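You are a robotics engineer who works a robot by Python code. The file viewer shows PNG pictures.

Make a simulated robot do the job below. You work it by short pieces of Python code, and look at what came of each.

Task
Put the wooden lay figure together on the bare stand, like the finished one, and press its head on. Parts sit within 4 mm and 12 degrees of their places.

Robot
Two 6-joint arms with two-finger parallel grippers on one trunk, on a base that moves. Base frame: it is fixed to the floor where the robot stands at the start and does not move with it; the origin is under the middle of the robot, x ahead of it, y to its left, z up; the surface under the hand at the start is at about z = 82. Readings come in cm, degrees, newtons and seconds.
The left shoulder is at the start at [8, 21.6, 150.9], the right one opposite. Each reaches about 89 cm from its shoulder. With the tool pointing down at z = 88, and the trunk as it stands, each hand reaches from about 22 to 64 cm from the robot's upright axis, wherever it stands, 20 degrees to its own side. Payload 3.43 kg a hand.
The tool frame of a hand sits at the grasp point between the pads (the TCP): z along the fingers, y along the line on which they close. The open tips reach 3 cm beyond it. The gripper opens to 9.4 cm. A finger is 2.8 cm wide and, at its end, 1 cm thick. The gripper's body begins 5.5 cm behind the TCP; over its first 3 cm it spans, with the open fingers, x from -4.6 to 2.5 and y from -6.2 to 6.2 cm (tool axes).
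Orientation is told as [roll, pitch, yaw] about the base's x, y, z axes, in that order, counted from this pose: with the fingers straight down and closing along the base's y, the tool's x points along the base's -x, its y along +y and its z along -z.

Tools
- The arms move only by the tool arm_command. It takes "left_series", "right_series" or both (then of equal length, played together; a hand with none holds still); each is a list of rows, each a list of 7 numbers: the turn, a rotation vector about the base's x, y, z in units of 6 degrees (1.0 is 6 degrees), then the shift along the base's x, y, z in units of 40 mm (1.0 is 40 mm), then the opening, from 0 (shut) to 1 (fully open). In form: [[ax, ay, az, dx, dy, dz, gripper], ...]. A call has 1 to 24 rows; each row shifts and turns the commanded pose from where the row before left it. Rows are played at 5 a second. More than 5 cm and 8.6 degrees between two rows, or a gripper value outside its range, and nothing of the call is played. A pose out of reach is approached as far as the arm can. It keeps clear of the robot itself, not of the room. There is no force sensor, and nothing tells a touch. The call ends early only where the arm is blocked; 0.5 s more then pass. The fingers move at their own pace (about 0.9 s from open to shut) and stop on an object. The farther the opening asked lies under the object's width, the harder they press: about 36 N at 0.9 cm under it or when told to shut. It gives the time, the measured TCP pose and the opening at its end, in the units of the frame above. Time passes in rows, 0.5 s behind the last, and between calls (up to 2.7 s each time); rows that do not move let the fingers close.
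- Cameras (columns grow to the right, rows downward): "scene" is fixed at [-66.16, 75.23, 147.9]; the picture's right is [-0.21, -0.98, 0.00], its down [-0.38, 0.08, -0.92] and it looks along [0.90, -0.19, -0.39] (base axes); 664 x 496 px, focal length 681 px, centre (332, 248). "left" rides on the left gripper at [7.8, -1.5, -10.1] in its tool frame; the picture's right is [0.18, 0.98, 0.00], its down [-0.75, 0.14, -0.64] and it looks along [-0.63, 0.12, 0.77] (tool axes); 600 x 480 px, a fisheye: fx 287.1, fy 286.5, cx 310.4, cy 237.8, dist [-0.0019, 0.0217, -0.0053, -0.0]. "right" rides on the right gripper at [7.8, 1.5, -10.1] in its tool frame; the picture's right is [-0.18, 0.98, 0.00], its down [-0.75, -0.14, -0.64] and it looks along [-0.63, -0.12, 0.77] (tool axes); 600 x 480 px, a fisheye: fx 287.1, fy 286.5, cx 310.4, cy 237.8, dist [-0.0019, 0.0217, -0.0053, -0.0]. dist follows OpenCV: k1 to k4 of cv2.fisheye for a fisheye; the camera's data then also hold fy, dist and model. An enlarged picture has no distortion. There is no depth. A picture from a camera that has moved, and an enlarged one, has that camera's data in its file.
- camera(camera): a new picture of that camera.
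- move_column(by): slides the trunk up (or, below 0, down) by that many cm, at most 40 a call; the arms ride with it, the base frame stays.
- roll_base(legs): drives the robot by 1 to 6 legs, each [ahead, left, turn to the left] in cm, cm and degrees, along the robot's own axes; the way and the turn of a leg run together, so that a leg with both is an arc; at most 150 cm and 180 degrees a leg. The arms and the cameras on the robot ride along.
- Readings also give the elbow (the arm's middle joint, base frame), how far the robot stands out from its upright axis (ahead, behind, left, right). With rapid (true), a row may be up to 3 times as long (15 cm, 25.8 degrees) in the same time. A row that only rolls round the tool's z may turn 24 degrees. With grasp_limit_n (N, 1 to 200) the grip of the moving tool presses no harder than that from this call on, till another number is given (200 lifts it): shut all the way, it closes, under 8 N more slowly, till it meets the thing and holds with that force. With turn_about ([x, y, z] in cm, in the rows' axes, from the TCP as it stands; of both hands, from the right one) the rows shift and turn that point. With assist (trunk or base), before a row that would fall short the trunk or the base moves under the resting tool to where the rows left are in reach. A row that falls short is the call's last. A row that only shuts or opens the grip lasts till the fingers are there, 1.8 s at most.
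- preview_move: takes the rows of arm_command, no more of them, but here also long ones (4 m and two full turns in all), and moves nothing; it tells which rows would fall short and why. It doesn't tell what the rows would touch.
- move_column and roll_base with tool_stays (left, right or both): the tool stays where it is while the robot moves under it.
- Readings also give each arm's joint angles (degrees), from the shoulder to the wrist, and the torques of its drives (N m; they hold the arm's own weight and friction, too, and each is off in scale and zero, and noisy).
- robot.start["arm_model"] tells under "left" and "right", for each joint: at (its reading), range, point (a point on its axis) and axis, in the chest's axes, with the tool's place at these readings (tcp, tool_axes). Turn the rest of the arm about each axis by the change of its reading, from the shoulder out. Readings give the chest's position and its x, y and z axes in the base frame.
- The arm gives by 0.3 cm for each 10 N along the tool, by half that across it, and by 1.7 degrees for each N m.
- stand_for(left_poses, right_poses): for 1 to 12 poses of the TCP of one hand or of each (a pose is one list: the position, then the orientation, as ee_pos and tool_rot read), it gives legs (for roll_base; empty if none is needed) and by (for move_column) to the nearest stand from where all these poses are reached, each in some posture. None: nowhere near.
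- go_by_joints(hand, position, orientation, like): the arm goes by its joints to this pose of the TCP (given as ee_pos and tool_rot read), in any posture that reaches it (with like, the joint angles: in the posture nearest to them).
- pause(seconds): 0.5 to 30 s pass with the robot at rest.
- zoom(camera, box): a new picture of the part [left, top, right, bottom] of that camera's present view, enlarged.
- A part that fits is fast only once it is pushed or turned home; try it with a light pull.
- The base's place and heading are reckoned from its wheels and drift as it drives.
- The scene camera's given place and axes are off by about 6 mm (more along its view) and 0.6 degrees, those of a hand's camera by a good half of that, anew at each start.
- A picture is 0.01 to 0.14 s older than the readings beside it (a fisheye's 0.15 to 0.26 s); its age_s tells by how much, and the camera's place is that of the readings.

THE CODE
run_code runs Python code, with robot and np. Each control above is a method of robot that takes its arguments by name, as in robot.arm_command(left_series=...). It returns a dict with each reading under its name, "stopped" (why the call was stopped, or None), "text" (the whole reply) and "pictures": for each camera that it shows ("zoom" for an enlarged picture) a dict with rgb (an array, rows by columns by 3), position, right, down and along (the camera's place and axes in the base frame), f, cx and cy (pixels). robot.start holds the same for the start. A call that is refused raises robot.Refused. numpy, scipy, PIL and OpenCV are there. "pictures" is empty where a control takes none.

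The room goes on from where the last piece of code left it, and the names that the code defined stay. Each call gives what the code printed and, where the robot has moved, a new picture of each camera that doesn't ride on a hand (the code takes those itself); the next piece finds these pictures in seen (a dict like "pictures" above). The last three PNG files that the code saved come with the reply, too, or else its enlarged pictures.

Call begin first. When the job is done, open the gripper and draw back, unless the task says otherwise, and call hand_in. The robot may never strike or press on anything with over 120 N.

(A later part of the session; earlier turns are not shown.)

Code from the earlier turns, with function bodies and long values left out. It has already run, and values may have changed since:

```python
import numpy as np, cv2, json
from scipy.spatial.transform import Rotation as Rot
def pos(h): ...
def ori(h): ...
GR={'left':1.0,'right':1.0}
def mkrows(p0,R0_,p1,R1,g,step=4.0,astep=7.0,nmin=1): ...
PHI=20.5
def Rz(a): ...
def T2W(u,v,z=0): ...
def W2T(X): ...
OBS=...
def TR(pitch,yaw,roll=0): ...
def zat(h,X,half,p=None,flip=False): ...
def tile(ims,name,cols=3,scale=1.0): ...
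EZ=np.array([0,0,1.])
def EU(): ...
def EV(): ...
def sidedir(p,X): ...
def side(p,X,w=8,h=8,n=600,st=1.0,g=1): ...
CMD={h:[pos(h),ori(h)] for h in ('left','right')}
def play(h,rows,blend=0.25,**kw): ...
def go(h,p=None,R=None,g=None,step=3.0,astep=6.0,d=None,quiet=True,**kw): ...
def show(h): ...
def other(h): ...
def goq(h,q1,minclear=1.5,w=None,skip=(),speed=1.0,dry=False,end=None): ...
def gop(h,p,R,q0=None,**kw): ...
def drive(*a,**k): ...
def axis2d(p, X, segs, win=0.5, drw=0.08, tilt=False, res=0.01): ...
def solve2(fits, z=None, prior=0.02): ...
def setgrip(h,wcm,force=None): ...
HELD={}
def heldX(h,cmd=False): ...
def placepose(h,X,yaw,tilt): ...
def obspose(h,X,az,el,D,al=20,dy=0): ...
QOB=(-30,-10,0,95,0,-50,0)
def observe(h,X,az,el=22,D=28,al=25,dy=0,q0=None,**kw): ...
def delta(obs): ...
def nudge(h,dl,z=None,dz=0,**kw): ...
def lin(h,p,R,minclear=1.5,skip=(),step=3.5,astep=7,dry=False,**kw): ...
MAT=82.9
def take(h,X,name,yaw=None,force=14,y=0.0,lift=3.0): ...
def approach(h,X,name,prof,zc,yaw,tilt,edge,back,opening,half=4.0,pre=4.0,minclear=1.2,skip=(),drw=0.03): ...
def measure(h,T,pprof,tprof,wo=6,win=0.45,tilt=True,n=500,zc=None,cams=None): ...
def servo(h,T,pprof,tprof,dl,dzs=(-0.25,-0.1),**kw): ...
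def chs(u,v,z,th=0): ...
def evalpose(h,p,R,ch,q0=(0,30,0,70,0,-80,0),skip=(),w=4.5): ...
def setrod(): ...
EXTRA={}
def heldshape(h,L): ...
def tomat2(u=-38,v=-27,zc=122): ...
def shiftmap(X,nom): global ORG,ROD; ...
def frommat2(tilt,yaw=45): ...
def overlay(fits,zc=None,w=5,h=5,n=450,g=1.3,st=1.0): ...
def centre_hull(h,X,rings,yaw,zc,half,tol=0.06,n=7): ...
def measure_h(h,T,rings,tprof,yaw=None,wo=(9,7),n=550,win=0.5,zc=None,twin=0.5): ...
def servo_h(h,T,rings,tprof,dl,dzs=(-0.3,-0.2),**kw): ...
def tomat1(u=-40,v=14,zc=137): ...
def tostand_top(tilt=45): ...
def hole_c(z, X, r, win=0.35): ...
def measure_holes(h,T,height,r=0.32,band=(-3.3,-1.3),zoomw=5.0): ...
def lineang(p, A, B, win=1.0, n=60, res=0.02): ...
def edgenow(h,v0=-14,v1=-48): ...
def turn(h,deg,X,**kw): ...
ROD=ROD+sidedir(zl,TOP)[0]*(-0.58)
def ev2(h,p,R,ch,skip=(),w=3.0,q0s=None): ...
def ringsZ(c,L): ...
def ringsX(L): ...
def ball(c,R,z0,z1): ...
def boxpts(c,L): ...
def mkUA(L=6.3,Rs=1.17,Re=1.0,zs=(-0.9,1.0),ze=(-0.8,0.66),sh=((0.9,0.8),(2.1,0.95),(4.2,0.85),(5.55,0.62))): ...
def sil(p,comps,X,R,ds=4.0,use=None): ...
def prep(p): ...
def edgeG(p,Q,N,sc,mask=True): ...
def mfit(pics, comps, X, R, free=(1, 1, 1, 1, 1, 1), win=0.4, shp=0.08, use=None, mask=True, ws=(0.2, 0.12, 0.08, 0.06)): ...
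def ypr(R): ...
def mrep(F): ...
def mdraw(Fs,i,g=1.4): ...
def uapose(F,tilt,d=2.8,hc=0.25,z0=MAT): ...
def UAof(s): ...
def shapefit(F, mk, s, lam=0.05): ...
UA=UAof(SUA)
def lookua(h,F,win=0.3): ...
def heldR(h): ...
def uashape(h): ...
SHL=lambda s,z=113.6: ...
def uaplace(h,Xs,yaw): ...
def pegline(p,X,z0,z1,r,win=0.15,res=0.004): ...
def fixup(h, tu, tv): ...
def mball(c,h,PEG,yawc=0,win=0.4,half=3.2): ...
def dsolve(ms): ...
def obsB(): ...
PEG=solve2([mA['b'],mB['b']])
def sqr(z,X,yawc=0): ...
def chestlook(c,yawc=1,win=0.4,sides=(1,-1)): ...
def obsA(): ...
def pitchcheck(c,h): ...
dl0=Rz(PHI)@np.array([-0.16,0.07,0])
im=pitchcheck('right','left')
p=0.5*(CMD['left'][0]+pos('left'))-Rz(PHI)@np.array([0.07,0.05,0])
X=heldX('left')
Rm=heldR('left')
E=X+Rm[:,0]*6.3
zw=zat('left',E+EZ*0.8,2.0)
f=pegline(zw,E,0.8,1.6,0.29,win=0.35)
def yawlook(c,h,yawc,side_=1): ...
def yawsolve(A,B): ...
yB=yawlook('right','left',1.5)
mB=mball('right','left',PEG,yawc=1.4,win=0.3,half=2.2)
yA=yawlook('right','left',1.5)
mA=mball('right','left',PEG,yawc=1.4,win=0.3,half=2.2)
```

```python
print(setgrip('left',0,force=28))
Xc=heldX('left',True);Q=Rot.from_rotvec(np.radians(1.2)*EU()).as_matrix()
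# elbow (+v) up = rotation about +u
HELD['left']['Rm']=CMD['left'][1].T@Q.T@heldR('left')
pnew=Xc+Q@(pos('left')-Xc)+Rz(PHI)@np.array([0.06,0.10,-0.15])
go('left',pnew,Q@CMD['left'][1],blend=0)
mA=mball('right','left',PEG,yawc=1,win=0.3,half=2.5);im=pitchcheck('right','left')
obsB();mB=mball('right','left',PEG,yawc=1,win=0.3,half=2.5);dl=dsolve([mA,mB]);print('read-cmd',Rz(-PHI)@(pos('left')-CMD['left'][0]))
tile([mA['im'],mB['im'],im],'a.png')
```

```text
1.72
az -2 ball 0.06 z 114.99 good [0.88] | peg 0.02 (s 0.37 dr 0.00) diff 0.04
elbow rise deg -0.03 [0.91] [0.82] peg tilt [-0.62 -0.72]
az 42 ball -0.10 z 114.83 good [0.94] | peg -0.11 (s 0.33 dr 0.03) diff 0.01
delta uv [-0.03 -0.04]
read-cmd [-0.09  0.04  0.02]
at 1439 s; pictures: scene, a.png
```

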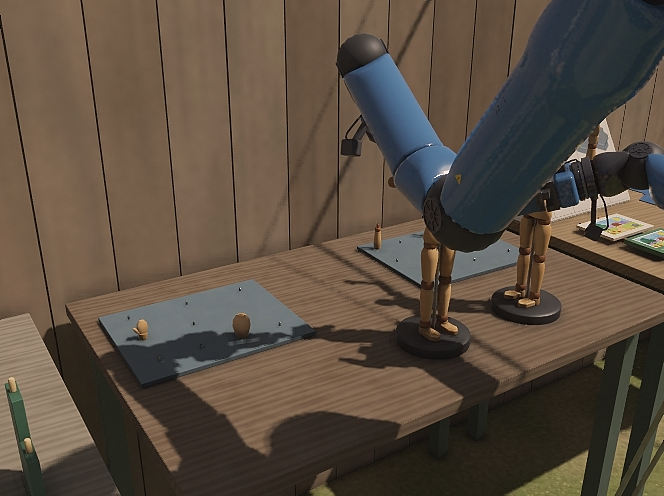

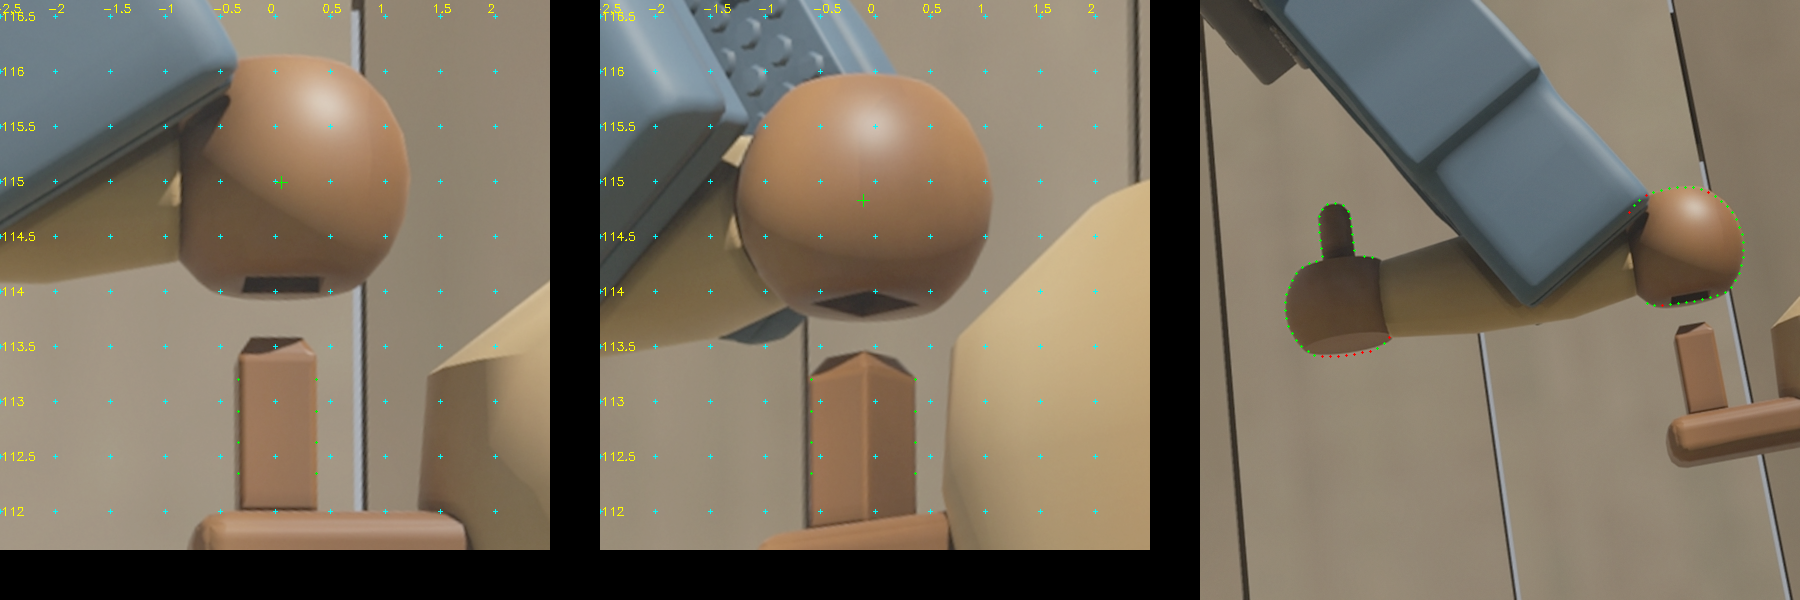

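```python
def wig(h,dz,n,ax,amp=0.08,yawamp=0.0,about=None,rockamp=0.0):
    p0,R0=CMD[h][0].copy(),CMD[h][1].copy();rows=[];pp,Rp=p0,R0;C=heldX(h,True) if about is None else about
    for i in range(1,n+1):
        s=[0,1,0,-1][i%4] if i<n else 0;c=[1,0,-1,0][i%4] if 1<i<n else 0
        Q=Rz(yawamp*c)@Rot.from_rotvec(np.cross(ax,EZ)*np.radians(rockamp*c)).as_matrix()
        p=C+Q@(p0-C)+EZ*dz*i/n+ax*amp*s;R=Q@R0;rows+=mkrows(pp,Rp,p,R,GR[h],3,6);pp,Rp=p,R
    return play(h,rows,blend=0)
def depthua(c,h):
    m=mball(c,h,PEG,yawc=1,win=0.45,half=2.8);z=m['z']
    print('read-cmd',Rz(-PHI)@(pos(h)-CMD[h][0]),'rot',np.degrees(Rz(-PHI)@Rot.from_matrix(ori(h)@CMD[h][1].T).as_rotvec()));return side(z,PEG-EZ*0.5,5,5,550,g=1.6,st=0.5)
obsA()
go('left',d=Rz(PHI)@np.array([0.03,0.05,-0.55]),step=0.15,blend=0);i1=depthua('right','left')
wig('left',-0.6,12,EV(),0.07,yawamp=0.7);i2=depthua('right','left');im=pitchcheck('right','left')
tile([i1,i2,im],'a.png')
```

```text
az -3 ball 0.02 z 114.44 good [0.8] | peg 0.02 (s 0.36 dr 0.00) diff 0.00
read-cmd [ 0.03 -0.17 -0.08] rot [ 0.04  0.19 -0.12]
az -3 ball -0.02 z 113.78 good [0.77] | peg 0.01 (s 0.21 dr 0.00) diff -0.03
read-cmd [-0.07 -0.03 -0.06] rot [ 0.14  0.36 -0.22]
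elbow rise deg -0.18 [0.68] [0.8] peg tilt [-1.32 -1.22]
at 1447 s; pictures: scene, a.png
```

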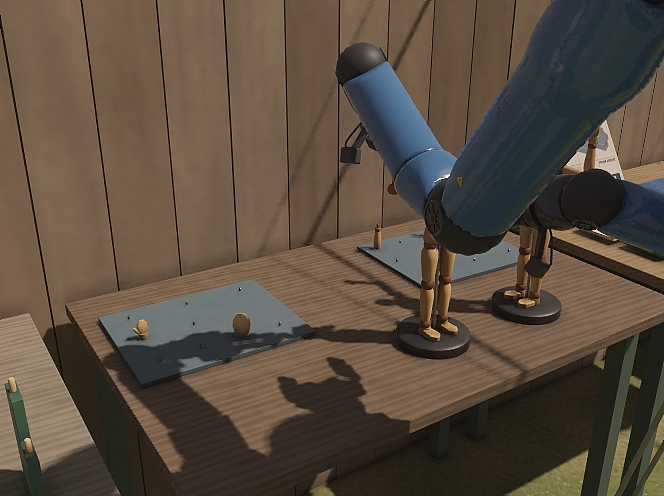

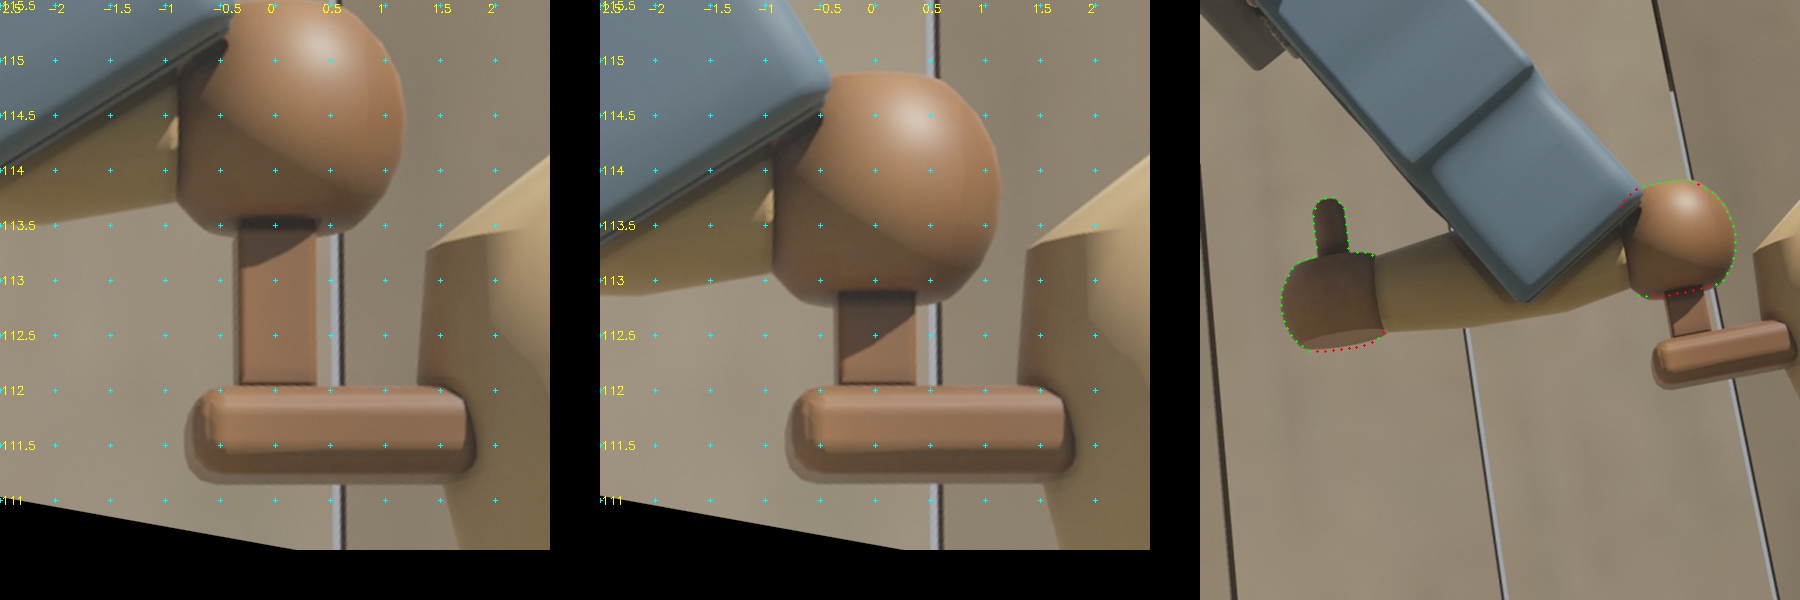

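```python
Xc=heldX('left',True);Q=Rot.from_rotvec(np.radians(0.4)*EU()).as_matrix();go('left',Xc+Q@(CMD['left'][0]-Xc),Q@CMD['left'][1],blend=0)
wig('left',-0.55,8,EV(),0.06,yawamp=0.5);i1=depthua('right','left')
wig('left',-0.42,8,EV(),0.06,yawamp=0.5);i2=depthua('right','left');im=pitchcheck('right','left')
tile([i1,i2,im],'a.png')
```

```text
az -3 ball -0.03 z 113.20 good [0.64] | peg -0.45 (s 0.05 dr 0.05) diff 0.42
read-cmd [ 0.01 -0.03 -0.09] rot [0.04 0.19 0.08]
az -3 ball -0.06 z 112.88 good [0.85] | peg -0.45 (s 0.04 dr 0.04) diff 0.39
read-cmd [-0.16  0.03  0.05] rot [-0.27  0.02 -0.21]
elbow rise deg -0.72 [0.84] [0.79] peg tilt [-0.6  -1.13]
at 1453 s; pictures: scene, a.png
```

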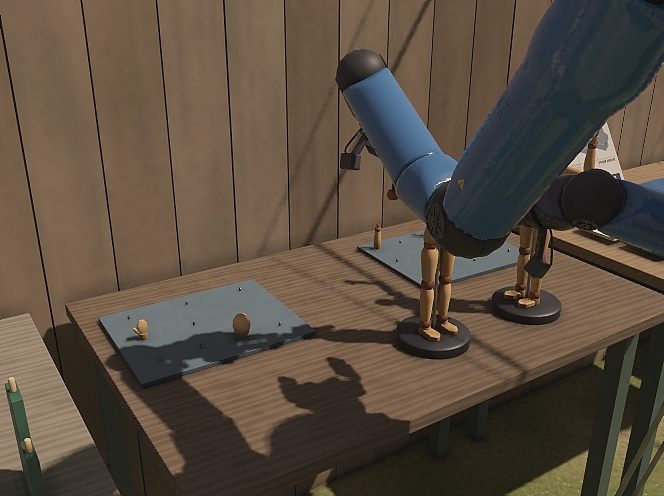

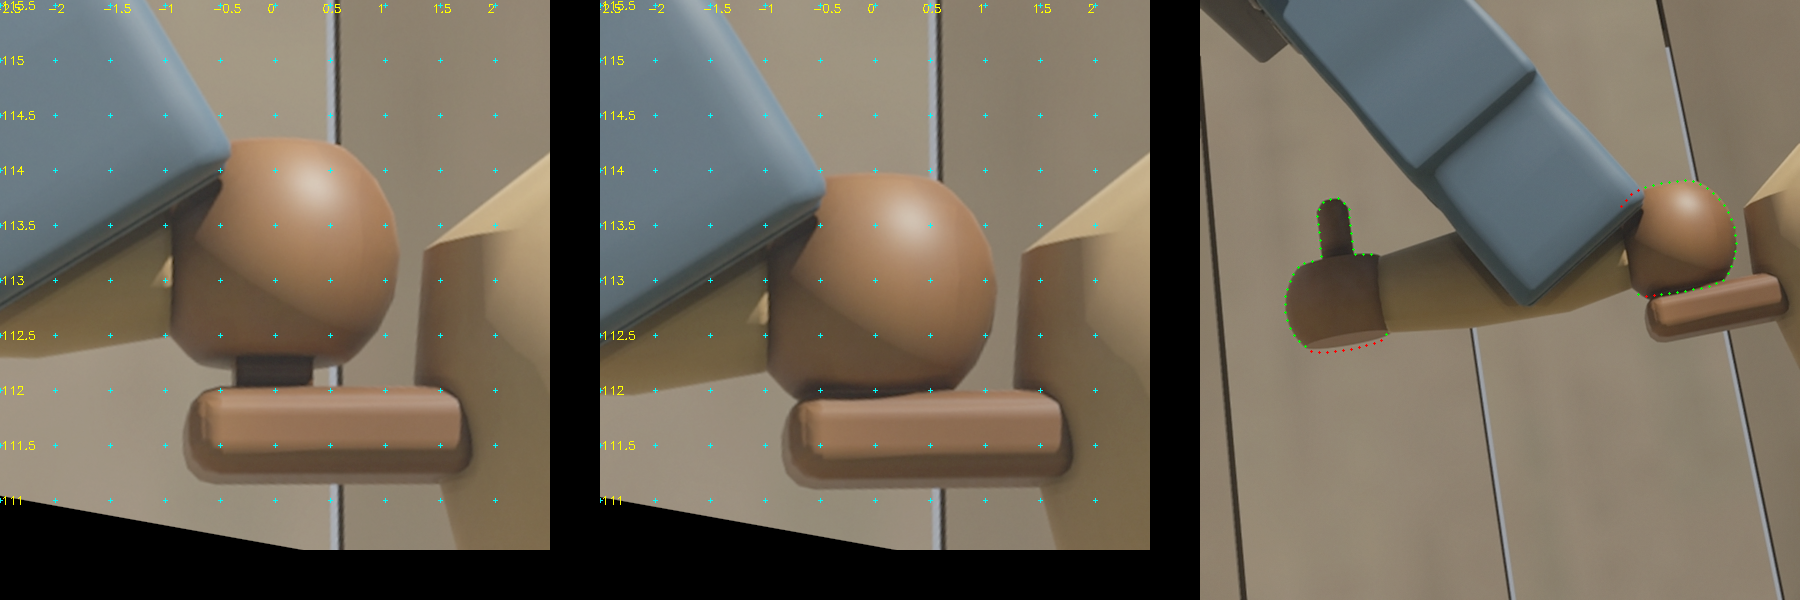

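```python
XL=heldX('left').copy();RL=heldR('left').copy()
go('left',d=EZ*0.05,blend=0)
setgrip('left',2.6,force=15);setgrip('left',5.0)
go('left',d=EZ*3.5+EV()*1.5,step=1.0);HELD['left']=None
EXTRA['uaL']=((0,4.65,112.9),(0,10.95,112.9),1.2);EXTRA['elL']=((0,10.95,112.9),(0,10.95,114.5),0.4);setrod()
z=zat('right',XL+EV()*3,5.2);Fo=mfit([z],UA,XL,RL,free=(0,0,0,0,1,0),shp=1,win=0.5);print(mrep(Fo))
tile([mdraw(Fo,0),side(z,XL+EV()*3,10,10,600,g=1.5)],'a.png')
```

```text
X [ -0.45   5.1  112.68] yaw/rise/roll [91.4  -0.85 -0.01] good [0.7] sh [[-0.23, 0.29]]
at 1458 s; pictures: scene, a.png
```

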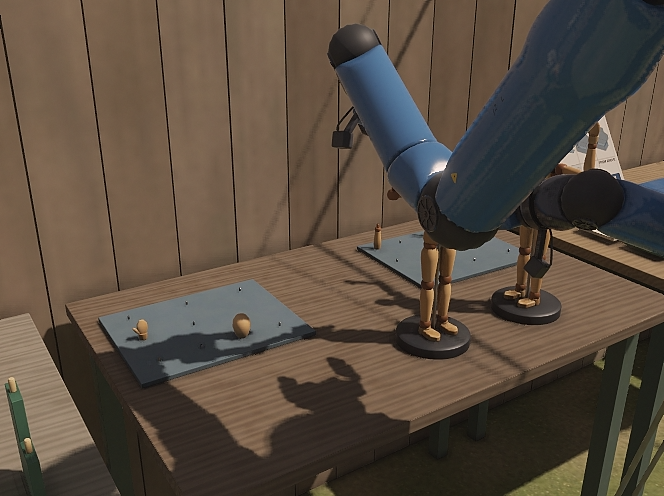

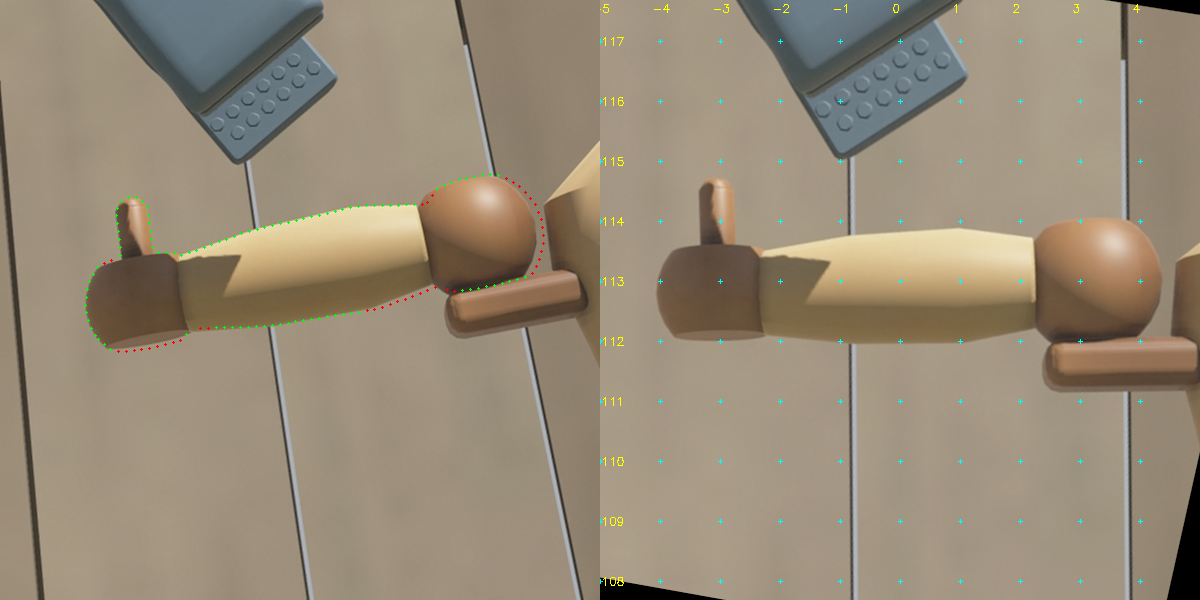

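```python
lin('right',T2W(-20,-6,109),TR(55,15))
lin('left',T2W(-1,20,119),TR(40,-80));lin('left',T2W(-6,26,112),TR(42,-55));lin('left',T2W(-14,24,106),TR(30,-30))
tomat2(-38,-27,128)
Xf=T2W(39.9,-31.9,MAT)
P_FA=[(1.3,4.3,0.96,0.68)]
fs=[]
for yw,tl in ((0,50),(45,50)):
    R=TR(tl,yw);lin('right',Xf+EZ*5.5-R[:,2]*6.5,R)
    z=zat('right',Xf+EZ*3.3,4.2);fs.append(axis2d(z,Xf,P_FA,win=1.0,drw=0.06))
    fs[-1]['top']=zat('right',Xf+fs[-1]['e']*fs[-1]['dc']+EZ*5.8,1.5)
Xf=solve2(fs);print(W2T(Xf),[(f['dc'],f['dr'],f['s']) for f in fs])
tile([side(f['p'],Xf+EZ*3.3,8,8,640,g=1.4,st=0.5) for f in fs]+[side(f['top'],Xf+EZ*5.8,2.5,2.5,640,g=1.6,st=0.5) for f in fs],'a.png',cols=2)
```

```text
drive [[-1.6, -0.0, 0.0]] (17.2, 'figarms/body')
base at [-62.43   5.57 150.45] 20.480939314573984
drive [[0.1, -32.6, 0.0]] (16.0, 'figh1/body')
base at [-61.88 -26.31 150.55] 20.633160179854464
drive [[23.8, -0.5, 0.0]] (13.7, 'poster/finger')
base at [-38.15 -26.98 150.44] 20.359554266194287
chest z 128.2
[ 39.64 -32.16  82.9 ] [(0.28000000000000114, 0.010000000000000009, 0.1965624130364806), (0.030000000000000915, 0.020000000000000018, 0.23940442656820332)]
at 1499 s; pictures: scene, a.png
```

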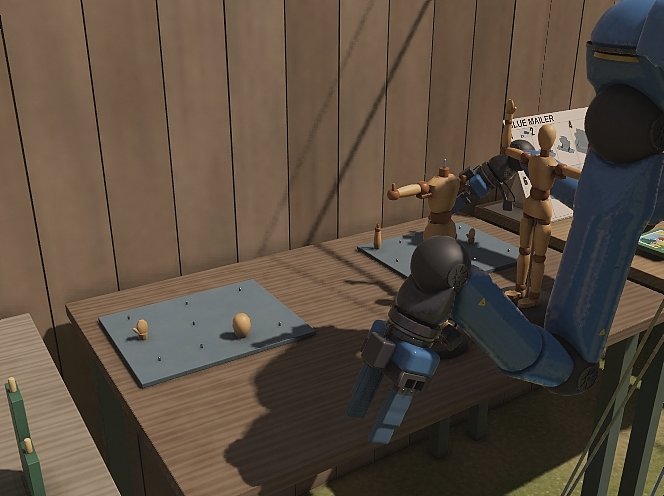

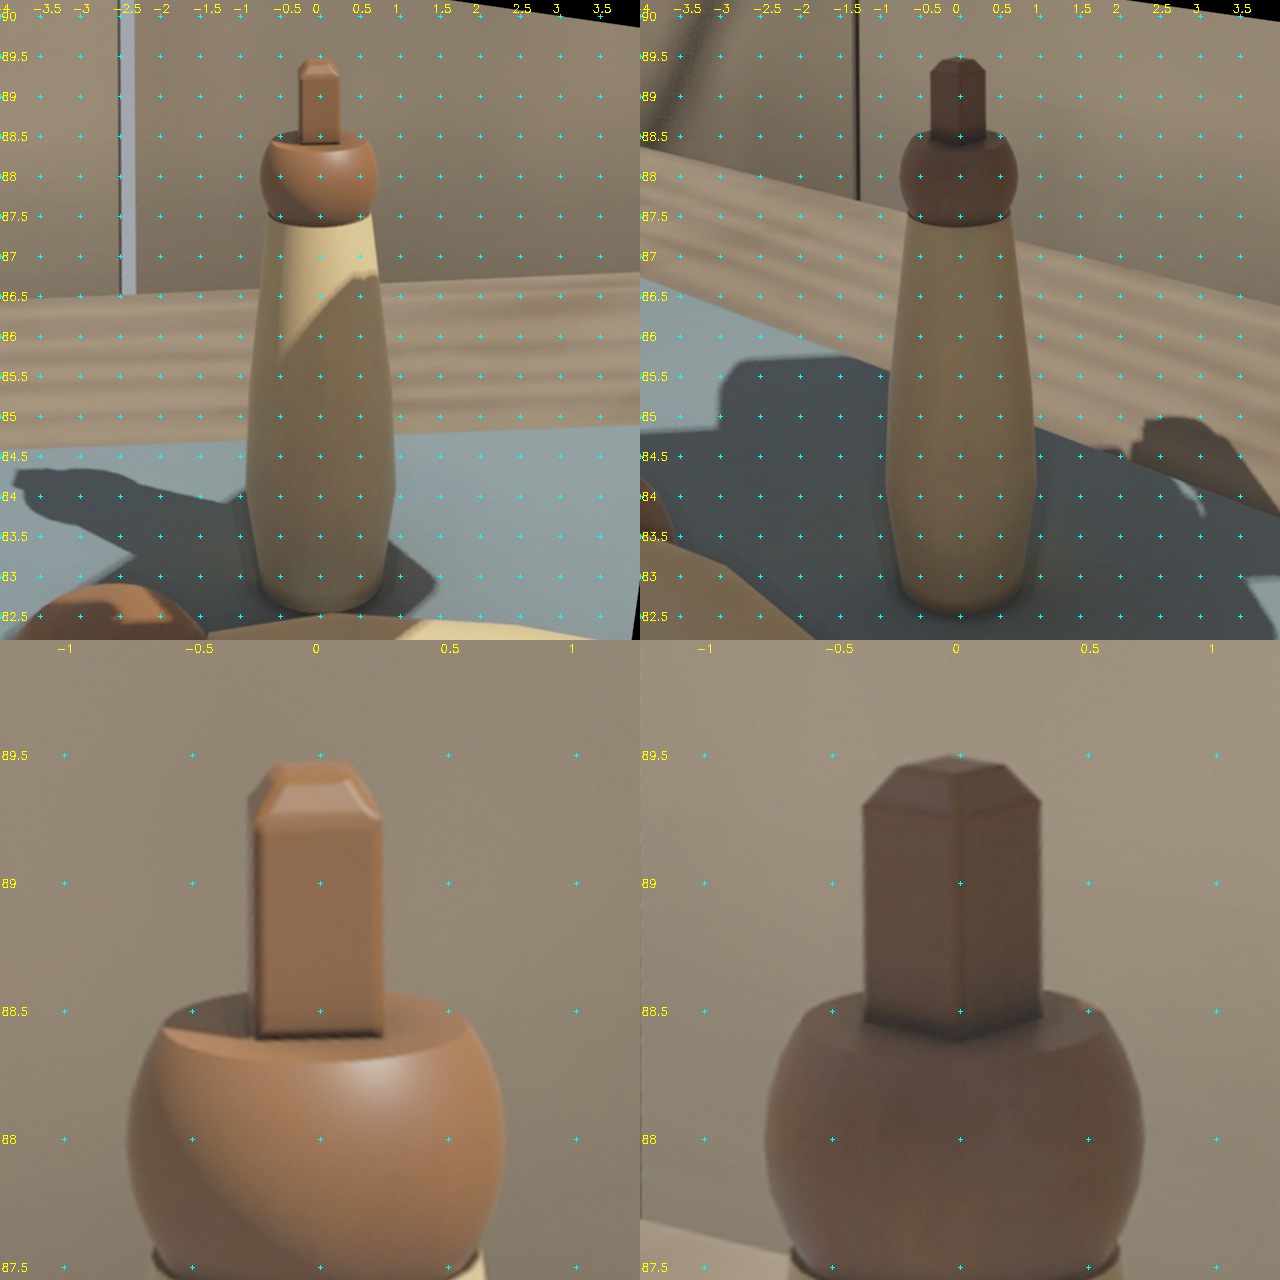

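```python
shiftmap(Xf,(39.9,-31.9))
P_FA=[(0.3,1.1,0.82,0.92),(1.4,2.5,0.93,0.87),(2.7,4.3,0.86,0.67)]
FA_R=[(0,.78,.78),(1.25,.94,.94),(2.6,.87,.87),(4.6,.63,.63)]
R=TR(47,10);lin('right',Xf+EZ*7-R[:,2]*6,R)
Xf,f=approach('right',Xf,'fa2',P_FA,2.2,0,45,0.72,-0.72,4.0,half=3.5,pre=5.0,minclear=0.8)
tile([overlay([f],MAT+2.5,7,7,600,g=1.6,st=0.5)],'a.png');show('right')
```

```text
map shifted [-0.26 -0.26  0.  ]
Traceback (most recent call last):
  File "code192", line 5, in <module>
    Xf,f=approach('right',Xf,'fa2',P_FA,2.2,0,45,0.72,-0.72,4.0,half=3.5,pre=5.0,minclear=0.8)
         ~~~~~~~~^^^^^^^^^^^^^^^^^^^^^^^^^^^^^^^^^^^^^^^^^^^^^^^^^^^^^^^^^^^^^^^^^^^^^^^^^^^^^
  File "code75", line 10, in approach
    lin(h,p,R,minclear=min(minclear,0.5),skip=sk+('table',),step=1.2)
    ~~~^^^^^^^^^^^^^^^^^^^^^^^^^^^^^^^^^^^^^^^^^^^^^^^^^^^^^^^^^^^^^^
  File "code65", line 14, in lin
    if c[0]<minclear: raise RuntimeError('too close %s'%(c,))
                      ^^^^^^^^^^^^^^^^^^^^^^^^^^^^^^^^^^^^^^^
RuntimeError: too close (0.2, 'ua2/finger')
at 1507 s; pictures: scene, 2467_zoom.png
```

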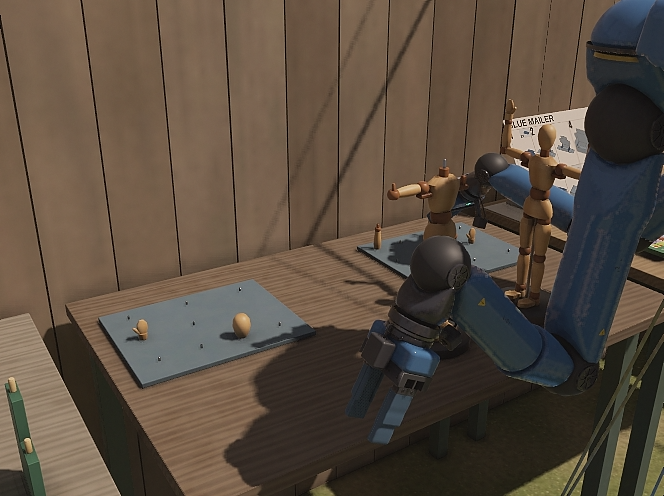

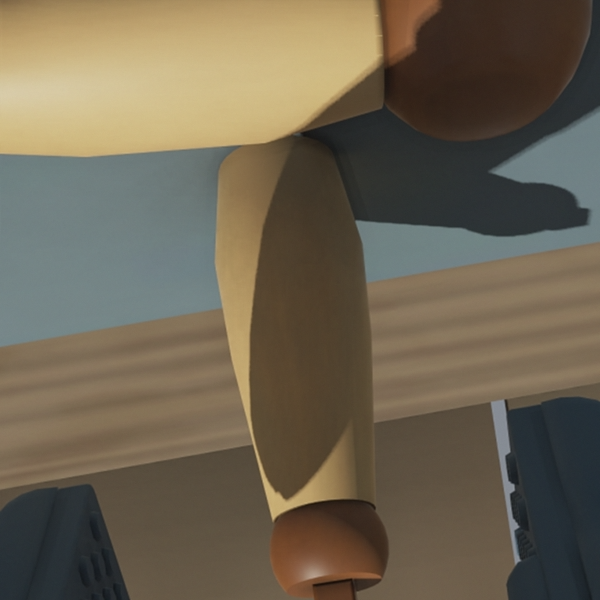

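```python
OBS['ua2']=((35.7,-29.4,83.8),(35,-35.6,83.8),1.25);OBS['ua2p']=((35,-35.6,84),(35,-35.6,85.6),0.4)
P_FA2=[(2.0,2.5,0.90,0.87),(2.7,4.3,0.86,0.67)]
Xf,f=approach('right',Xf,'fa2',P_FA2,2.6,0,45,0.72,-0.72,4.0,half=3.5,pre=4.0,minclear=0.8)
tile([overlay([f],MAT+2.5,7,7,600,g=1.6,st=0.5)],'a.png');show('right')
```

```text
y -0.231 s 0.2 dr 0.01
y 0.251 s 0.2 dr 0.01
y -0.001 s 0.2 dr 0.01
z error 0.05
right T [ 38.42 -31.88  86.51] rpy [0.0, -45.0, -0.1] w 4.03 j [-17.1, 35.9, 0.0, 60.6, -15.0, -53.8, 21.3]
at 1513 s; pictures: scene, a.png
```

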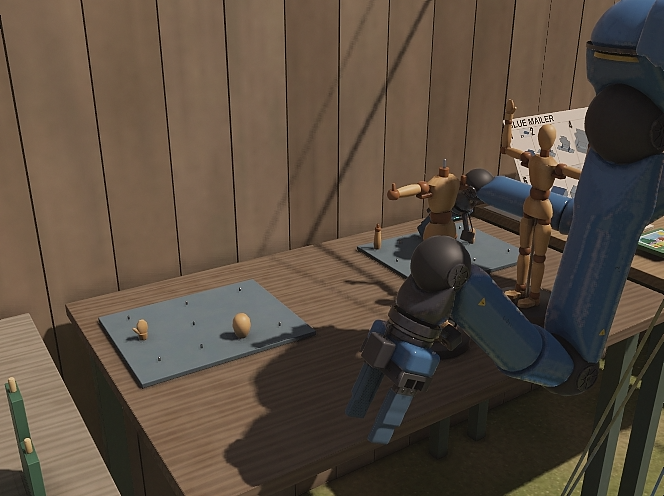

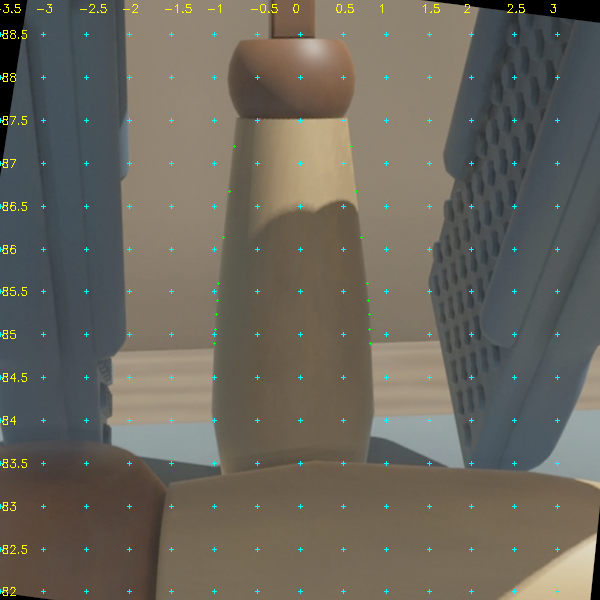

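```python
take('right',Xf,'fa2',yaw=0,force=18,lift=5)
heldshape('right',[(0.9,1.0),(3,0.9),(5.6,0.8)])
X=heldX('right');z=zat('right',X+EZ*3.2,4);f=axis2d(z,X,[(0.3,1.1,0.82,0.92),(4.9,5.3,0.72,0.72),(5.7,6.3,0.27,0.27)],win=0.4,drw=0.03,tilt=True);print(f['dc'],f['s'],np.degrees(f['t']))
tile([overlay([f],X[2]+3.2,8,8,600,g=1.6,st=0.5)],'a.png')
go('right',d=[0,0,5])
frommat2(45,10)
goq('left',[30,0,0,125,0,-100,0]); gop('left',T2W(-16,24,102),TR(35,-15),QOB)
ELB=lambda s,z=114.75:ROD*[1,1,0]+EV()*10.92*s+EZ*z
for st in ((-52,5.5,150.5),(-52,14,150.5),(-56,14,150.5),(-56,20,150.5)):
    pw,Rw=placepose('right',ELB(1)+EZ*1.0,0,45);print(st,evalpose('right',pw,Rw,chs(*st),q0=(-30,0,0,130,-20,-90,20),w=2,skip=('elL',)))
    p,R=obspose('left',ELB(1),-80,-8,24,25);print('   ',evalpose('left',p,R,chs(*st),q0=(8,5,0,109,72,-91,-66),w=9.4))
```

```text
width 1.83
width 1.83 off [ 1.51 -0.02  3.64]
0.09000000000000041 0.21549240598888983 0.0
chest z 150.43
drive [[-26.3, -0.1, 0.0]] (14.3, 'poster/finger')
base at [-64.43 -26.71 150.44] 20.720344799445172
drive [[0.4, 32.4, 0.0]] (20.7, 'figarms/finger')
base at [-63.91   4.83 150.46] 20.76191028303795
drive [[11.9, 0.7, 0.0]] (12.8, 'figarms/finger')
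base at [-51.89   5.46 150.48] 20.689495277579077
(-52, 5.5, 150.5) ([-44, 14, 0, 117, -30, -94, 32], (1.5, 'uaL/held'))
    ([21, 12, 0, 96, 77, -105, -76], (8.7, 'uaL/finger'))
(-52, 14, 150.5) ([-34, 6, 0, 127, -23, -93, 24], (1.5, 'uaL/held'))
    ([10, 8, 0, 100, 74, -95, -72], (8.7, 'uaL/finger'))
(-56, 14, 150.5) ([-30, 11, 0, 121, -21, -91, 22], (1.5, 'uaL/held'))
    ([9, 15, 0, 92, 73, -94, -74], (8.7, 'uaL/finger'))
(-56, 20, 150.5) ([-22, 7, 0, 126, -15, -90, 16], (1.5, 'uaL/held'))
    ([1, 14, 0, 93, 71, -87, -71], (8.7, 'uaL/finger'))
at 1548 s; pictures: scene, a.png
```

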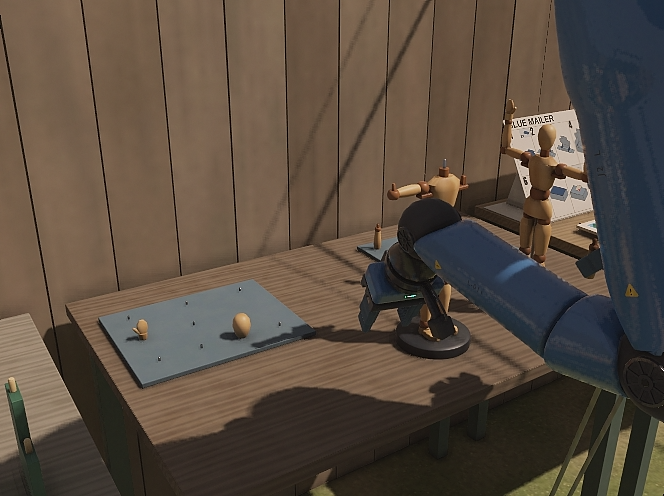

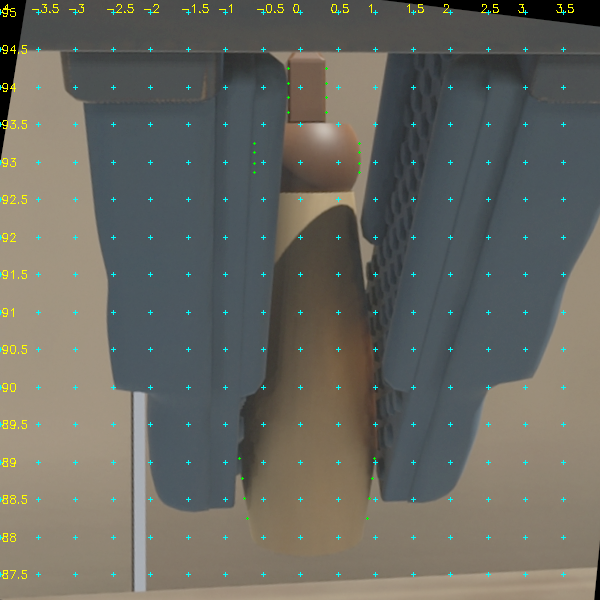

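```python
drive(-54,16)
observe('left',ELB(1)+EZ*1.0,-70,-6,25,27,q0=(8,5,0,109,72,-91,-66))
lin('right',T2W(-14,7,113),TR(47,5))
p,R=placepose('right',ELB(1)+EZ*2.0-EU()*3.0,0,45);lin('right',p,R)
T=ELB(1)
tile([side(zat('left',T,5),T,8,8,600,g=1.4),side(zat('right',T,5),T,8,8,600,g=1.4)],'a.png')
```

```text
drive [[-1.5, 10.6, 0.0]] (13.1, 'figarms/finger')
base at [-53.81  16.16 150.36] 20.743807219944493
at 1558 s; pictures: scene, a.png
```

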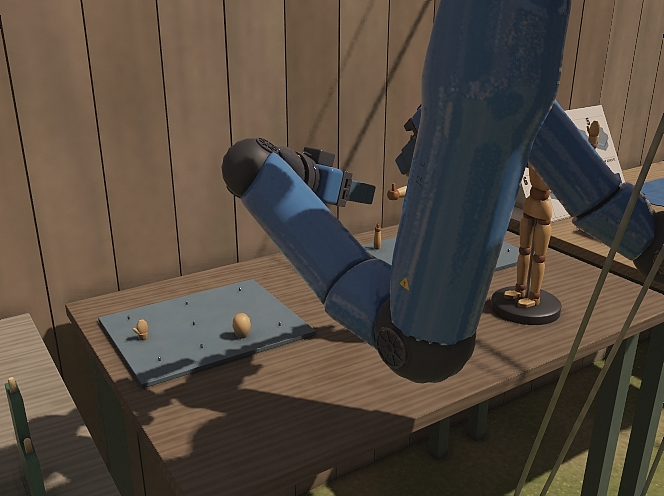

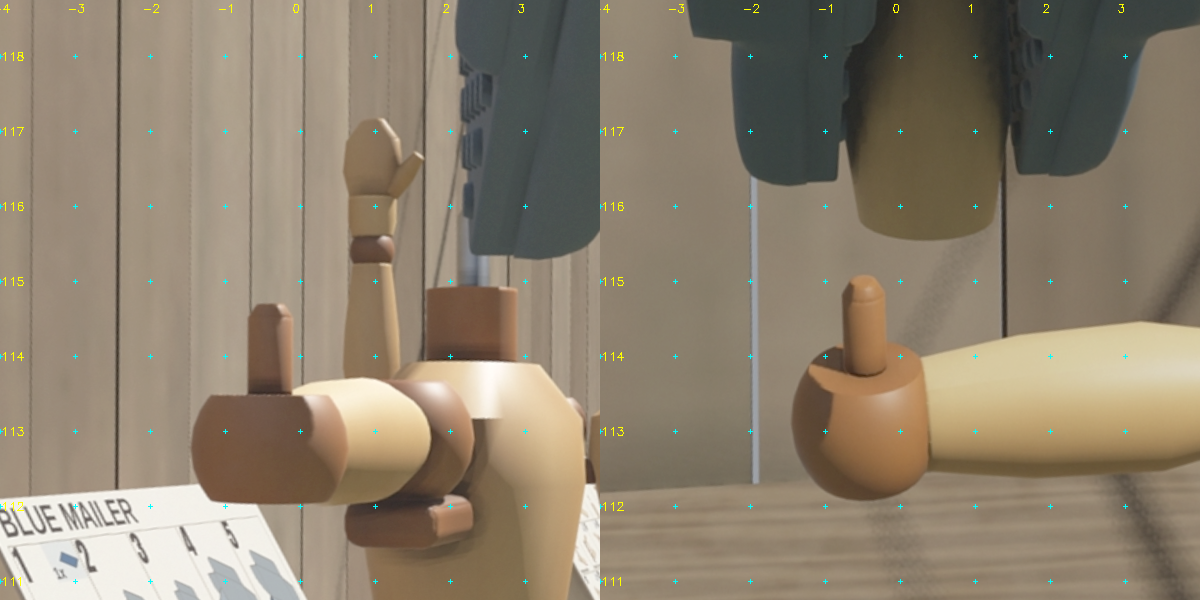

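```python
P_EL=[(-1.05,-0.3,0.29,0.29),(-2.1,-1.75,1.0,1.0)]
def findT(T,prof,guess,hs=('left','right'),win=0.2):
    zs=[zat(h,T,3.0) for h in hs]
    T=T+delta([(z,T,g) for z,g in zip(zs,guess)]);fs=[axis2d(z,T,prof,win=win,drw=0.03) for z in zs];T=solve2(fs);print(W2T(T),[(round(f['dc'],2),round(f['s'],2)) for f in fs]);return T
T=findT(ELB(1,114.7),P_EL,(-0.40,-0.48))
shiftmap(T,(-0.4-0.15,11.02))
p,R=placepose('right',T+EZ*1.1,0,45);lin('right',p,R,skip=('elL',),minclear=1.0,step=1.5,blend=0)
X=heldX('right')
tile([side(zat('left',X+EZ*2.3,5.2),X+EZ*2.3,7,10,800,g=1.5,st=0.5),side(zat('right',X+EZ*2.3,5.2),X+EZ*2.3,7,10,800,g=1.5,st=0.5)],'a.png');print(W2T(X),W2T(T))
```

```text
[ -0.13  11.49 114.7 ] [(-0.01, 0.25), (-0.01, 0.14)]
map shifted [0.42 0.47 0.  ]
[ -0.67  11.03 115.84] [ -0.55  11.02 114.7 ]
at 1560 s; pictures: scene, a.png
```

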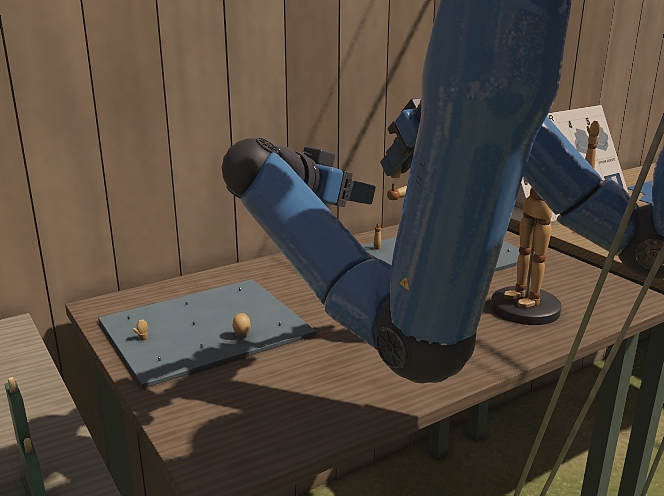

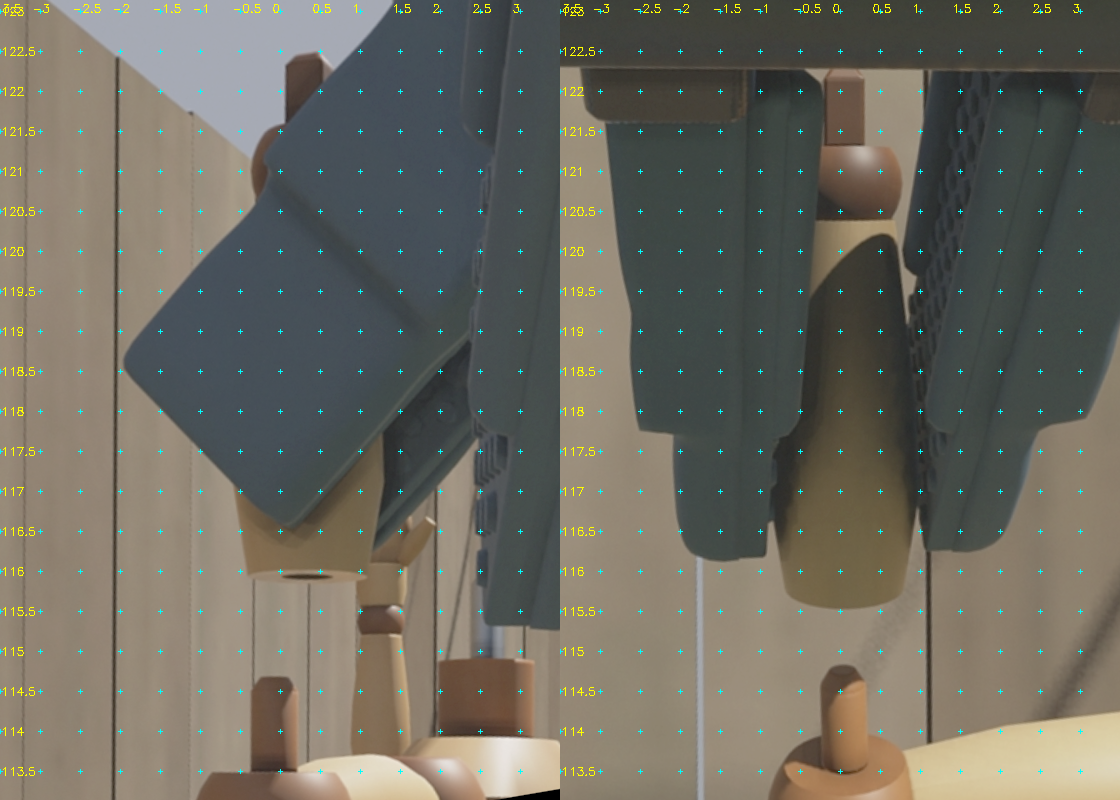

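```python
def fixoff(h,obs):
    d=delta(obs);HELD[h]['off']=HELD[h]['off']+CMD[h][1].T@d;return d
zl=zat('left',X,3);zr=zat('right',X,3)
fixoff('right',[(zl,X,0.33),(zr,X,0.07)])
PFB=[(0.15,0.8,0.78,0.88)]
p,R=placepose('right',T+EZ*0.85,0,45);go('right',p,R,step=0.5,blend=0)
dl,Xt,fp=measure('right',T,PFB,P_EL,wo=4.5,win=0.3,tilt=False)
p,Xt,sp=servo('right',T,PFB,P_EL,dl,dzs=(-0.25,-0.15),wo=4.5,win=0.3,tilt=False);print(sp)
```

```text
left part 0.09 (s 0.27 dr 0.00 tilt 0.0) peg 0.05 (s 0.27)
right part -0.02 (s 0.25 dr -0.02 tilt 0.0) peg 0.04 (s 0.20)
delta uv [-0.07  0.07] read-cmd [-0.05 -0.11  0.06] gap 0.91
left part 0.05 (s 0.27 dr -0.02 tilt 0.0) peg 0.04 (s 0.29)
right part 0.08 (s 0.25 dr -0.02 tilt 0.0) peg 0.03 (s 0.20)
delta uv [ 0.01 -0.06] read-cmd [ 0.14 -0.15 -0.12] gap 0.48
left part -0.03 (s 0.23 dr -0.03 tilt 0.0) peg 0.03 (s 0.29)
right part 0.23 (s 0.19 dr 0.04 tilt 0.0) peg 0.02 (s 0.20)
delta uv [ 0.15 -0.23] read-cmd [-0.05  0.08 -0.11] gap 0.34
ideal [[-1.69, 10.88], [-1.56, 10.79], [-1.81, 11.13]]
0.3519655885802351
at 1563 s; pictures: scene, a.png
```

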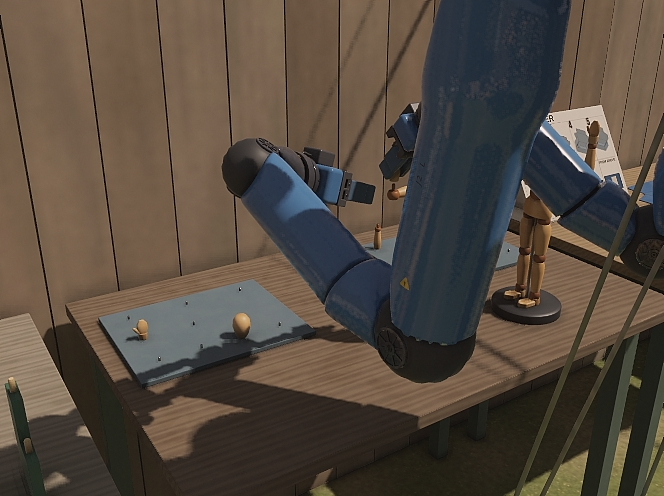

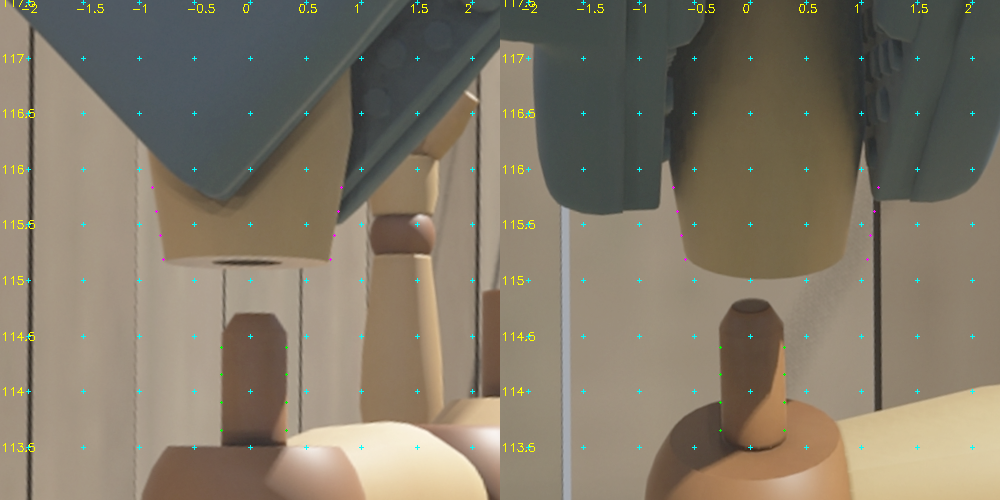

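```python
dl=delta([(fp[0]['p'],T,-0.06),(fp[1]['p'],T,0.11)]);print(Rz(-PHI)@dl,W2T(pos('right')-dl),W2T(CMD['right'][0]),W2T(CMD['right'][0]-dl))
p=np.average([pos('right')-dl,CMD['right'][0]-dl,T2W(-1.69,10.88,0),T2W(-1.56,10.79,0)],0,[1,1,0.7,0.7]);p[2]=CMD['right'][0][2]
go('right',p-EZ*0.15,step=0.15,blend=0)
dl,Xt,fp=measure('right',T,PFB,P_EL,wo=4.5,win=0.14,tilt=False)
```

```text
[ 0.11 -0.12  0.  ] [ -1.77  11.02 118.68] [ -1.6   10.82 118.79] [ -1.71  10.94 118.79]
left part 0.02 (s 0.24 dr -0.03 tilt 0.0) peg 0.04 (s 0.28)
right part 0.00 (s 0.12 dr -0.04 tilt 0.0) peg -0.01 (s 0.16)
delta uv [ 0.02 -0.02] read-cmd [ 0.14  0.03 -0.15] gap 0.15
at 1564 s; pictures: scene, a.png
```

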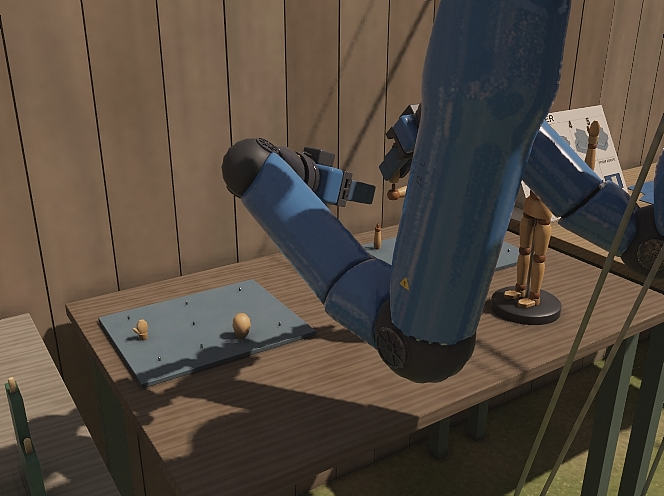

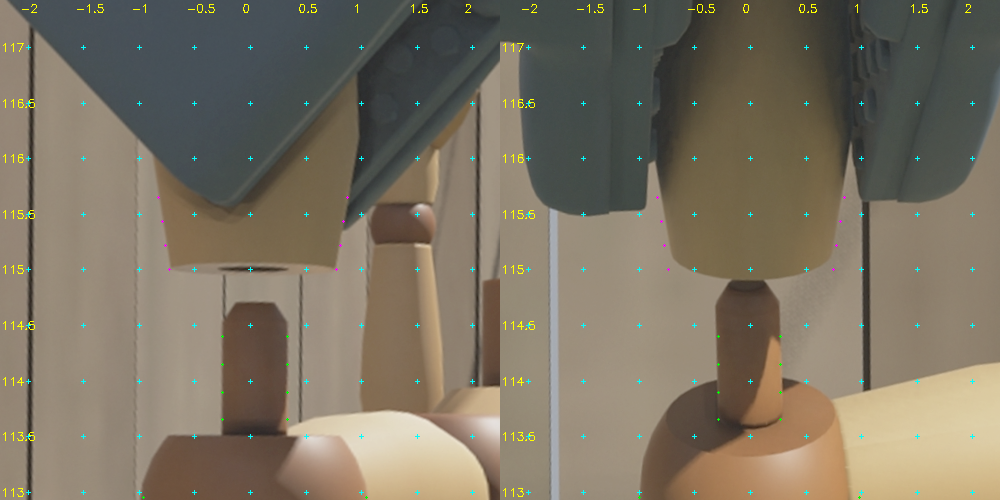

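```python
def look2(h,T,zc=0.0,w=4.5,n=450):
    X=T+EZ*zc;ims=[side(zat(c,X,w*0.6),X,w,w,n,g=1.5,st=0.5) for c in (other(h),h)]
    print('held',W2T(heldX(h)),'read-cmd',Rz(-PHI)@(pos(h)-CMD[h][0]));return ims
go('right',d=-EZ*0.4,step=0.12,blend=0)
wig('right',-0.35,8,EV(),0.05);i1=look2('right',T,-0.7)
tile(i1,'a.png')
```

```text
held [ -0.56  10.85 114.22] read-cmd [-0.03 -0.04 -0.03]
at 1568 s; pictures: scene, a.png
```

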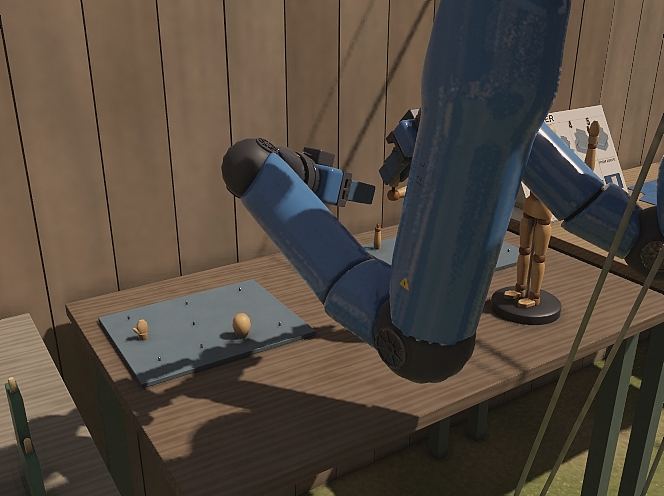

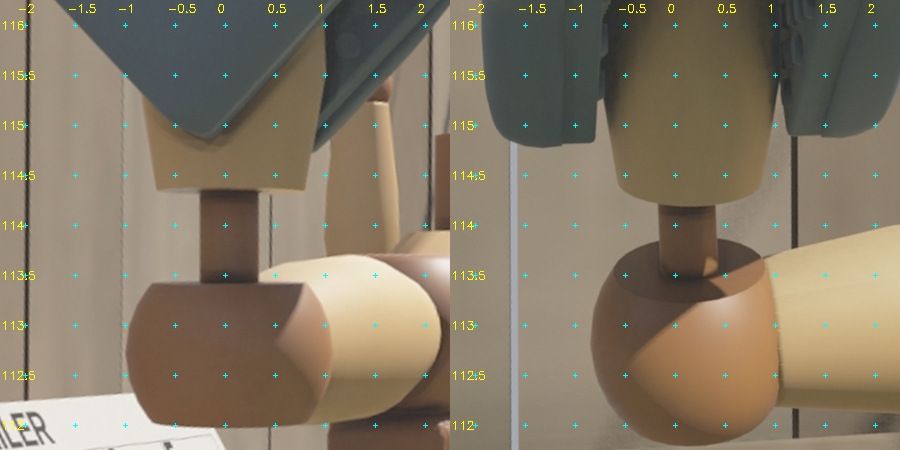

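```python
wig('right',-0.4,12,EV(),0.08);i1=look2('right',T,-0.7)
tile(i1,'a.png')
```

```text
held [ -0.6   10.99 113.85] read-cmd [-0.08  0.11 -0.  ]
at 1571 s; pictures: scene, a.png
```

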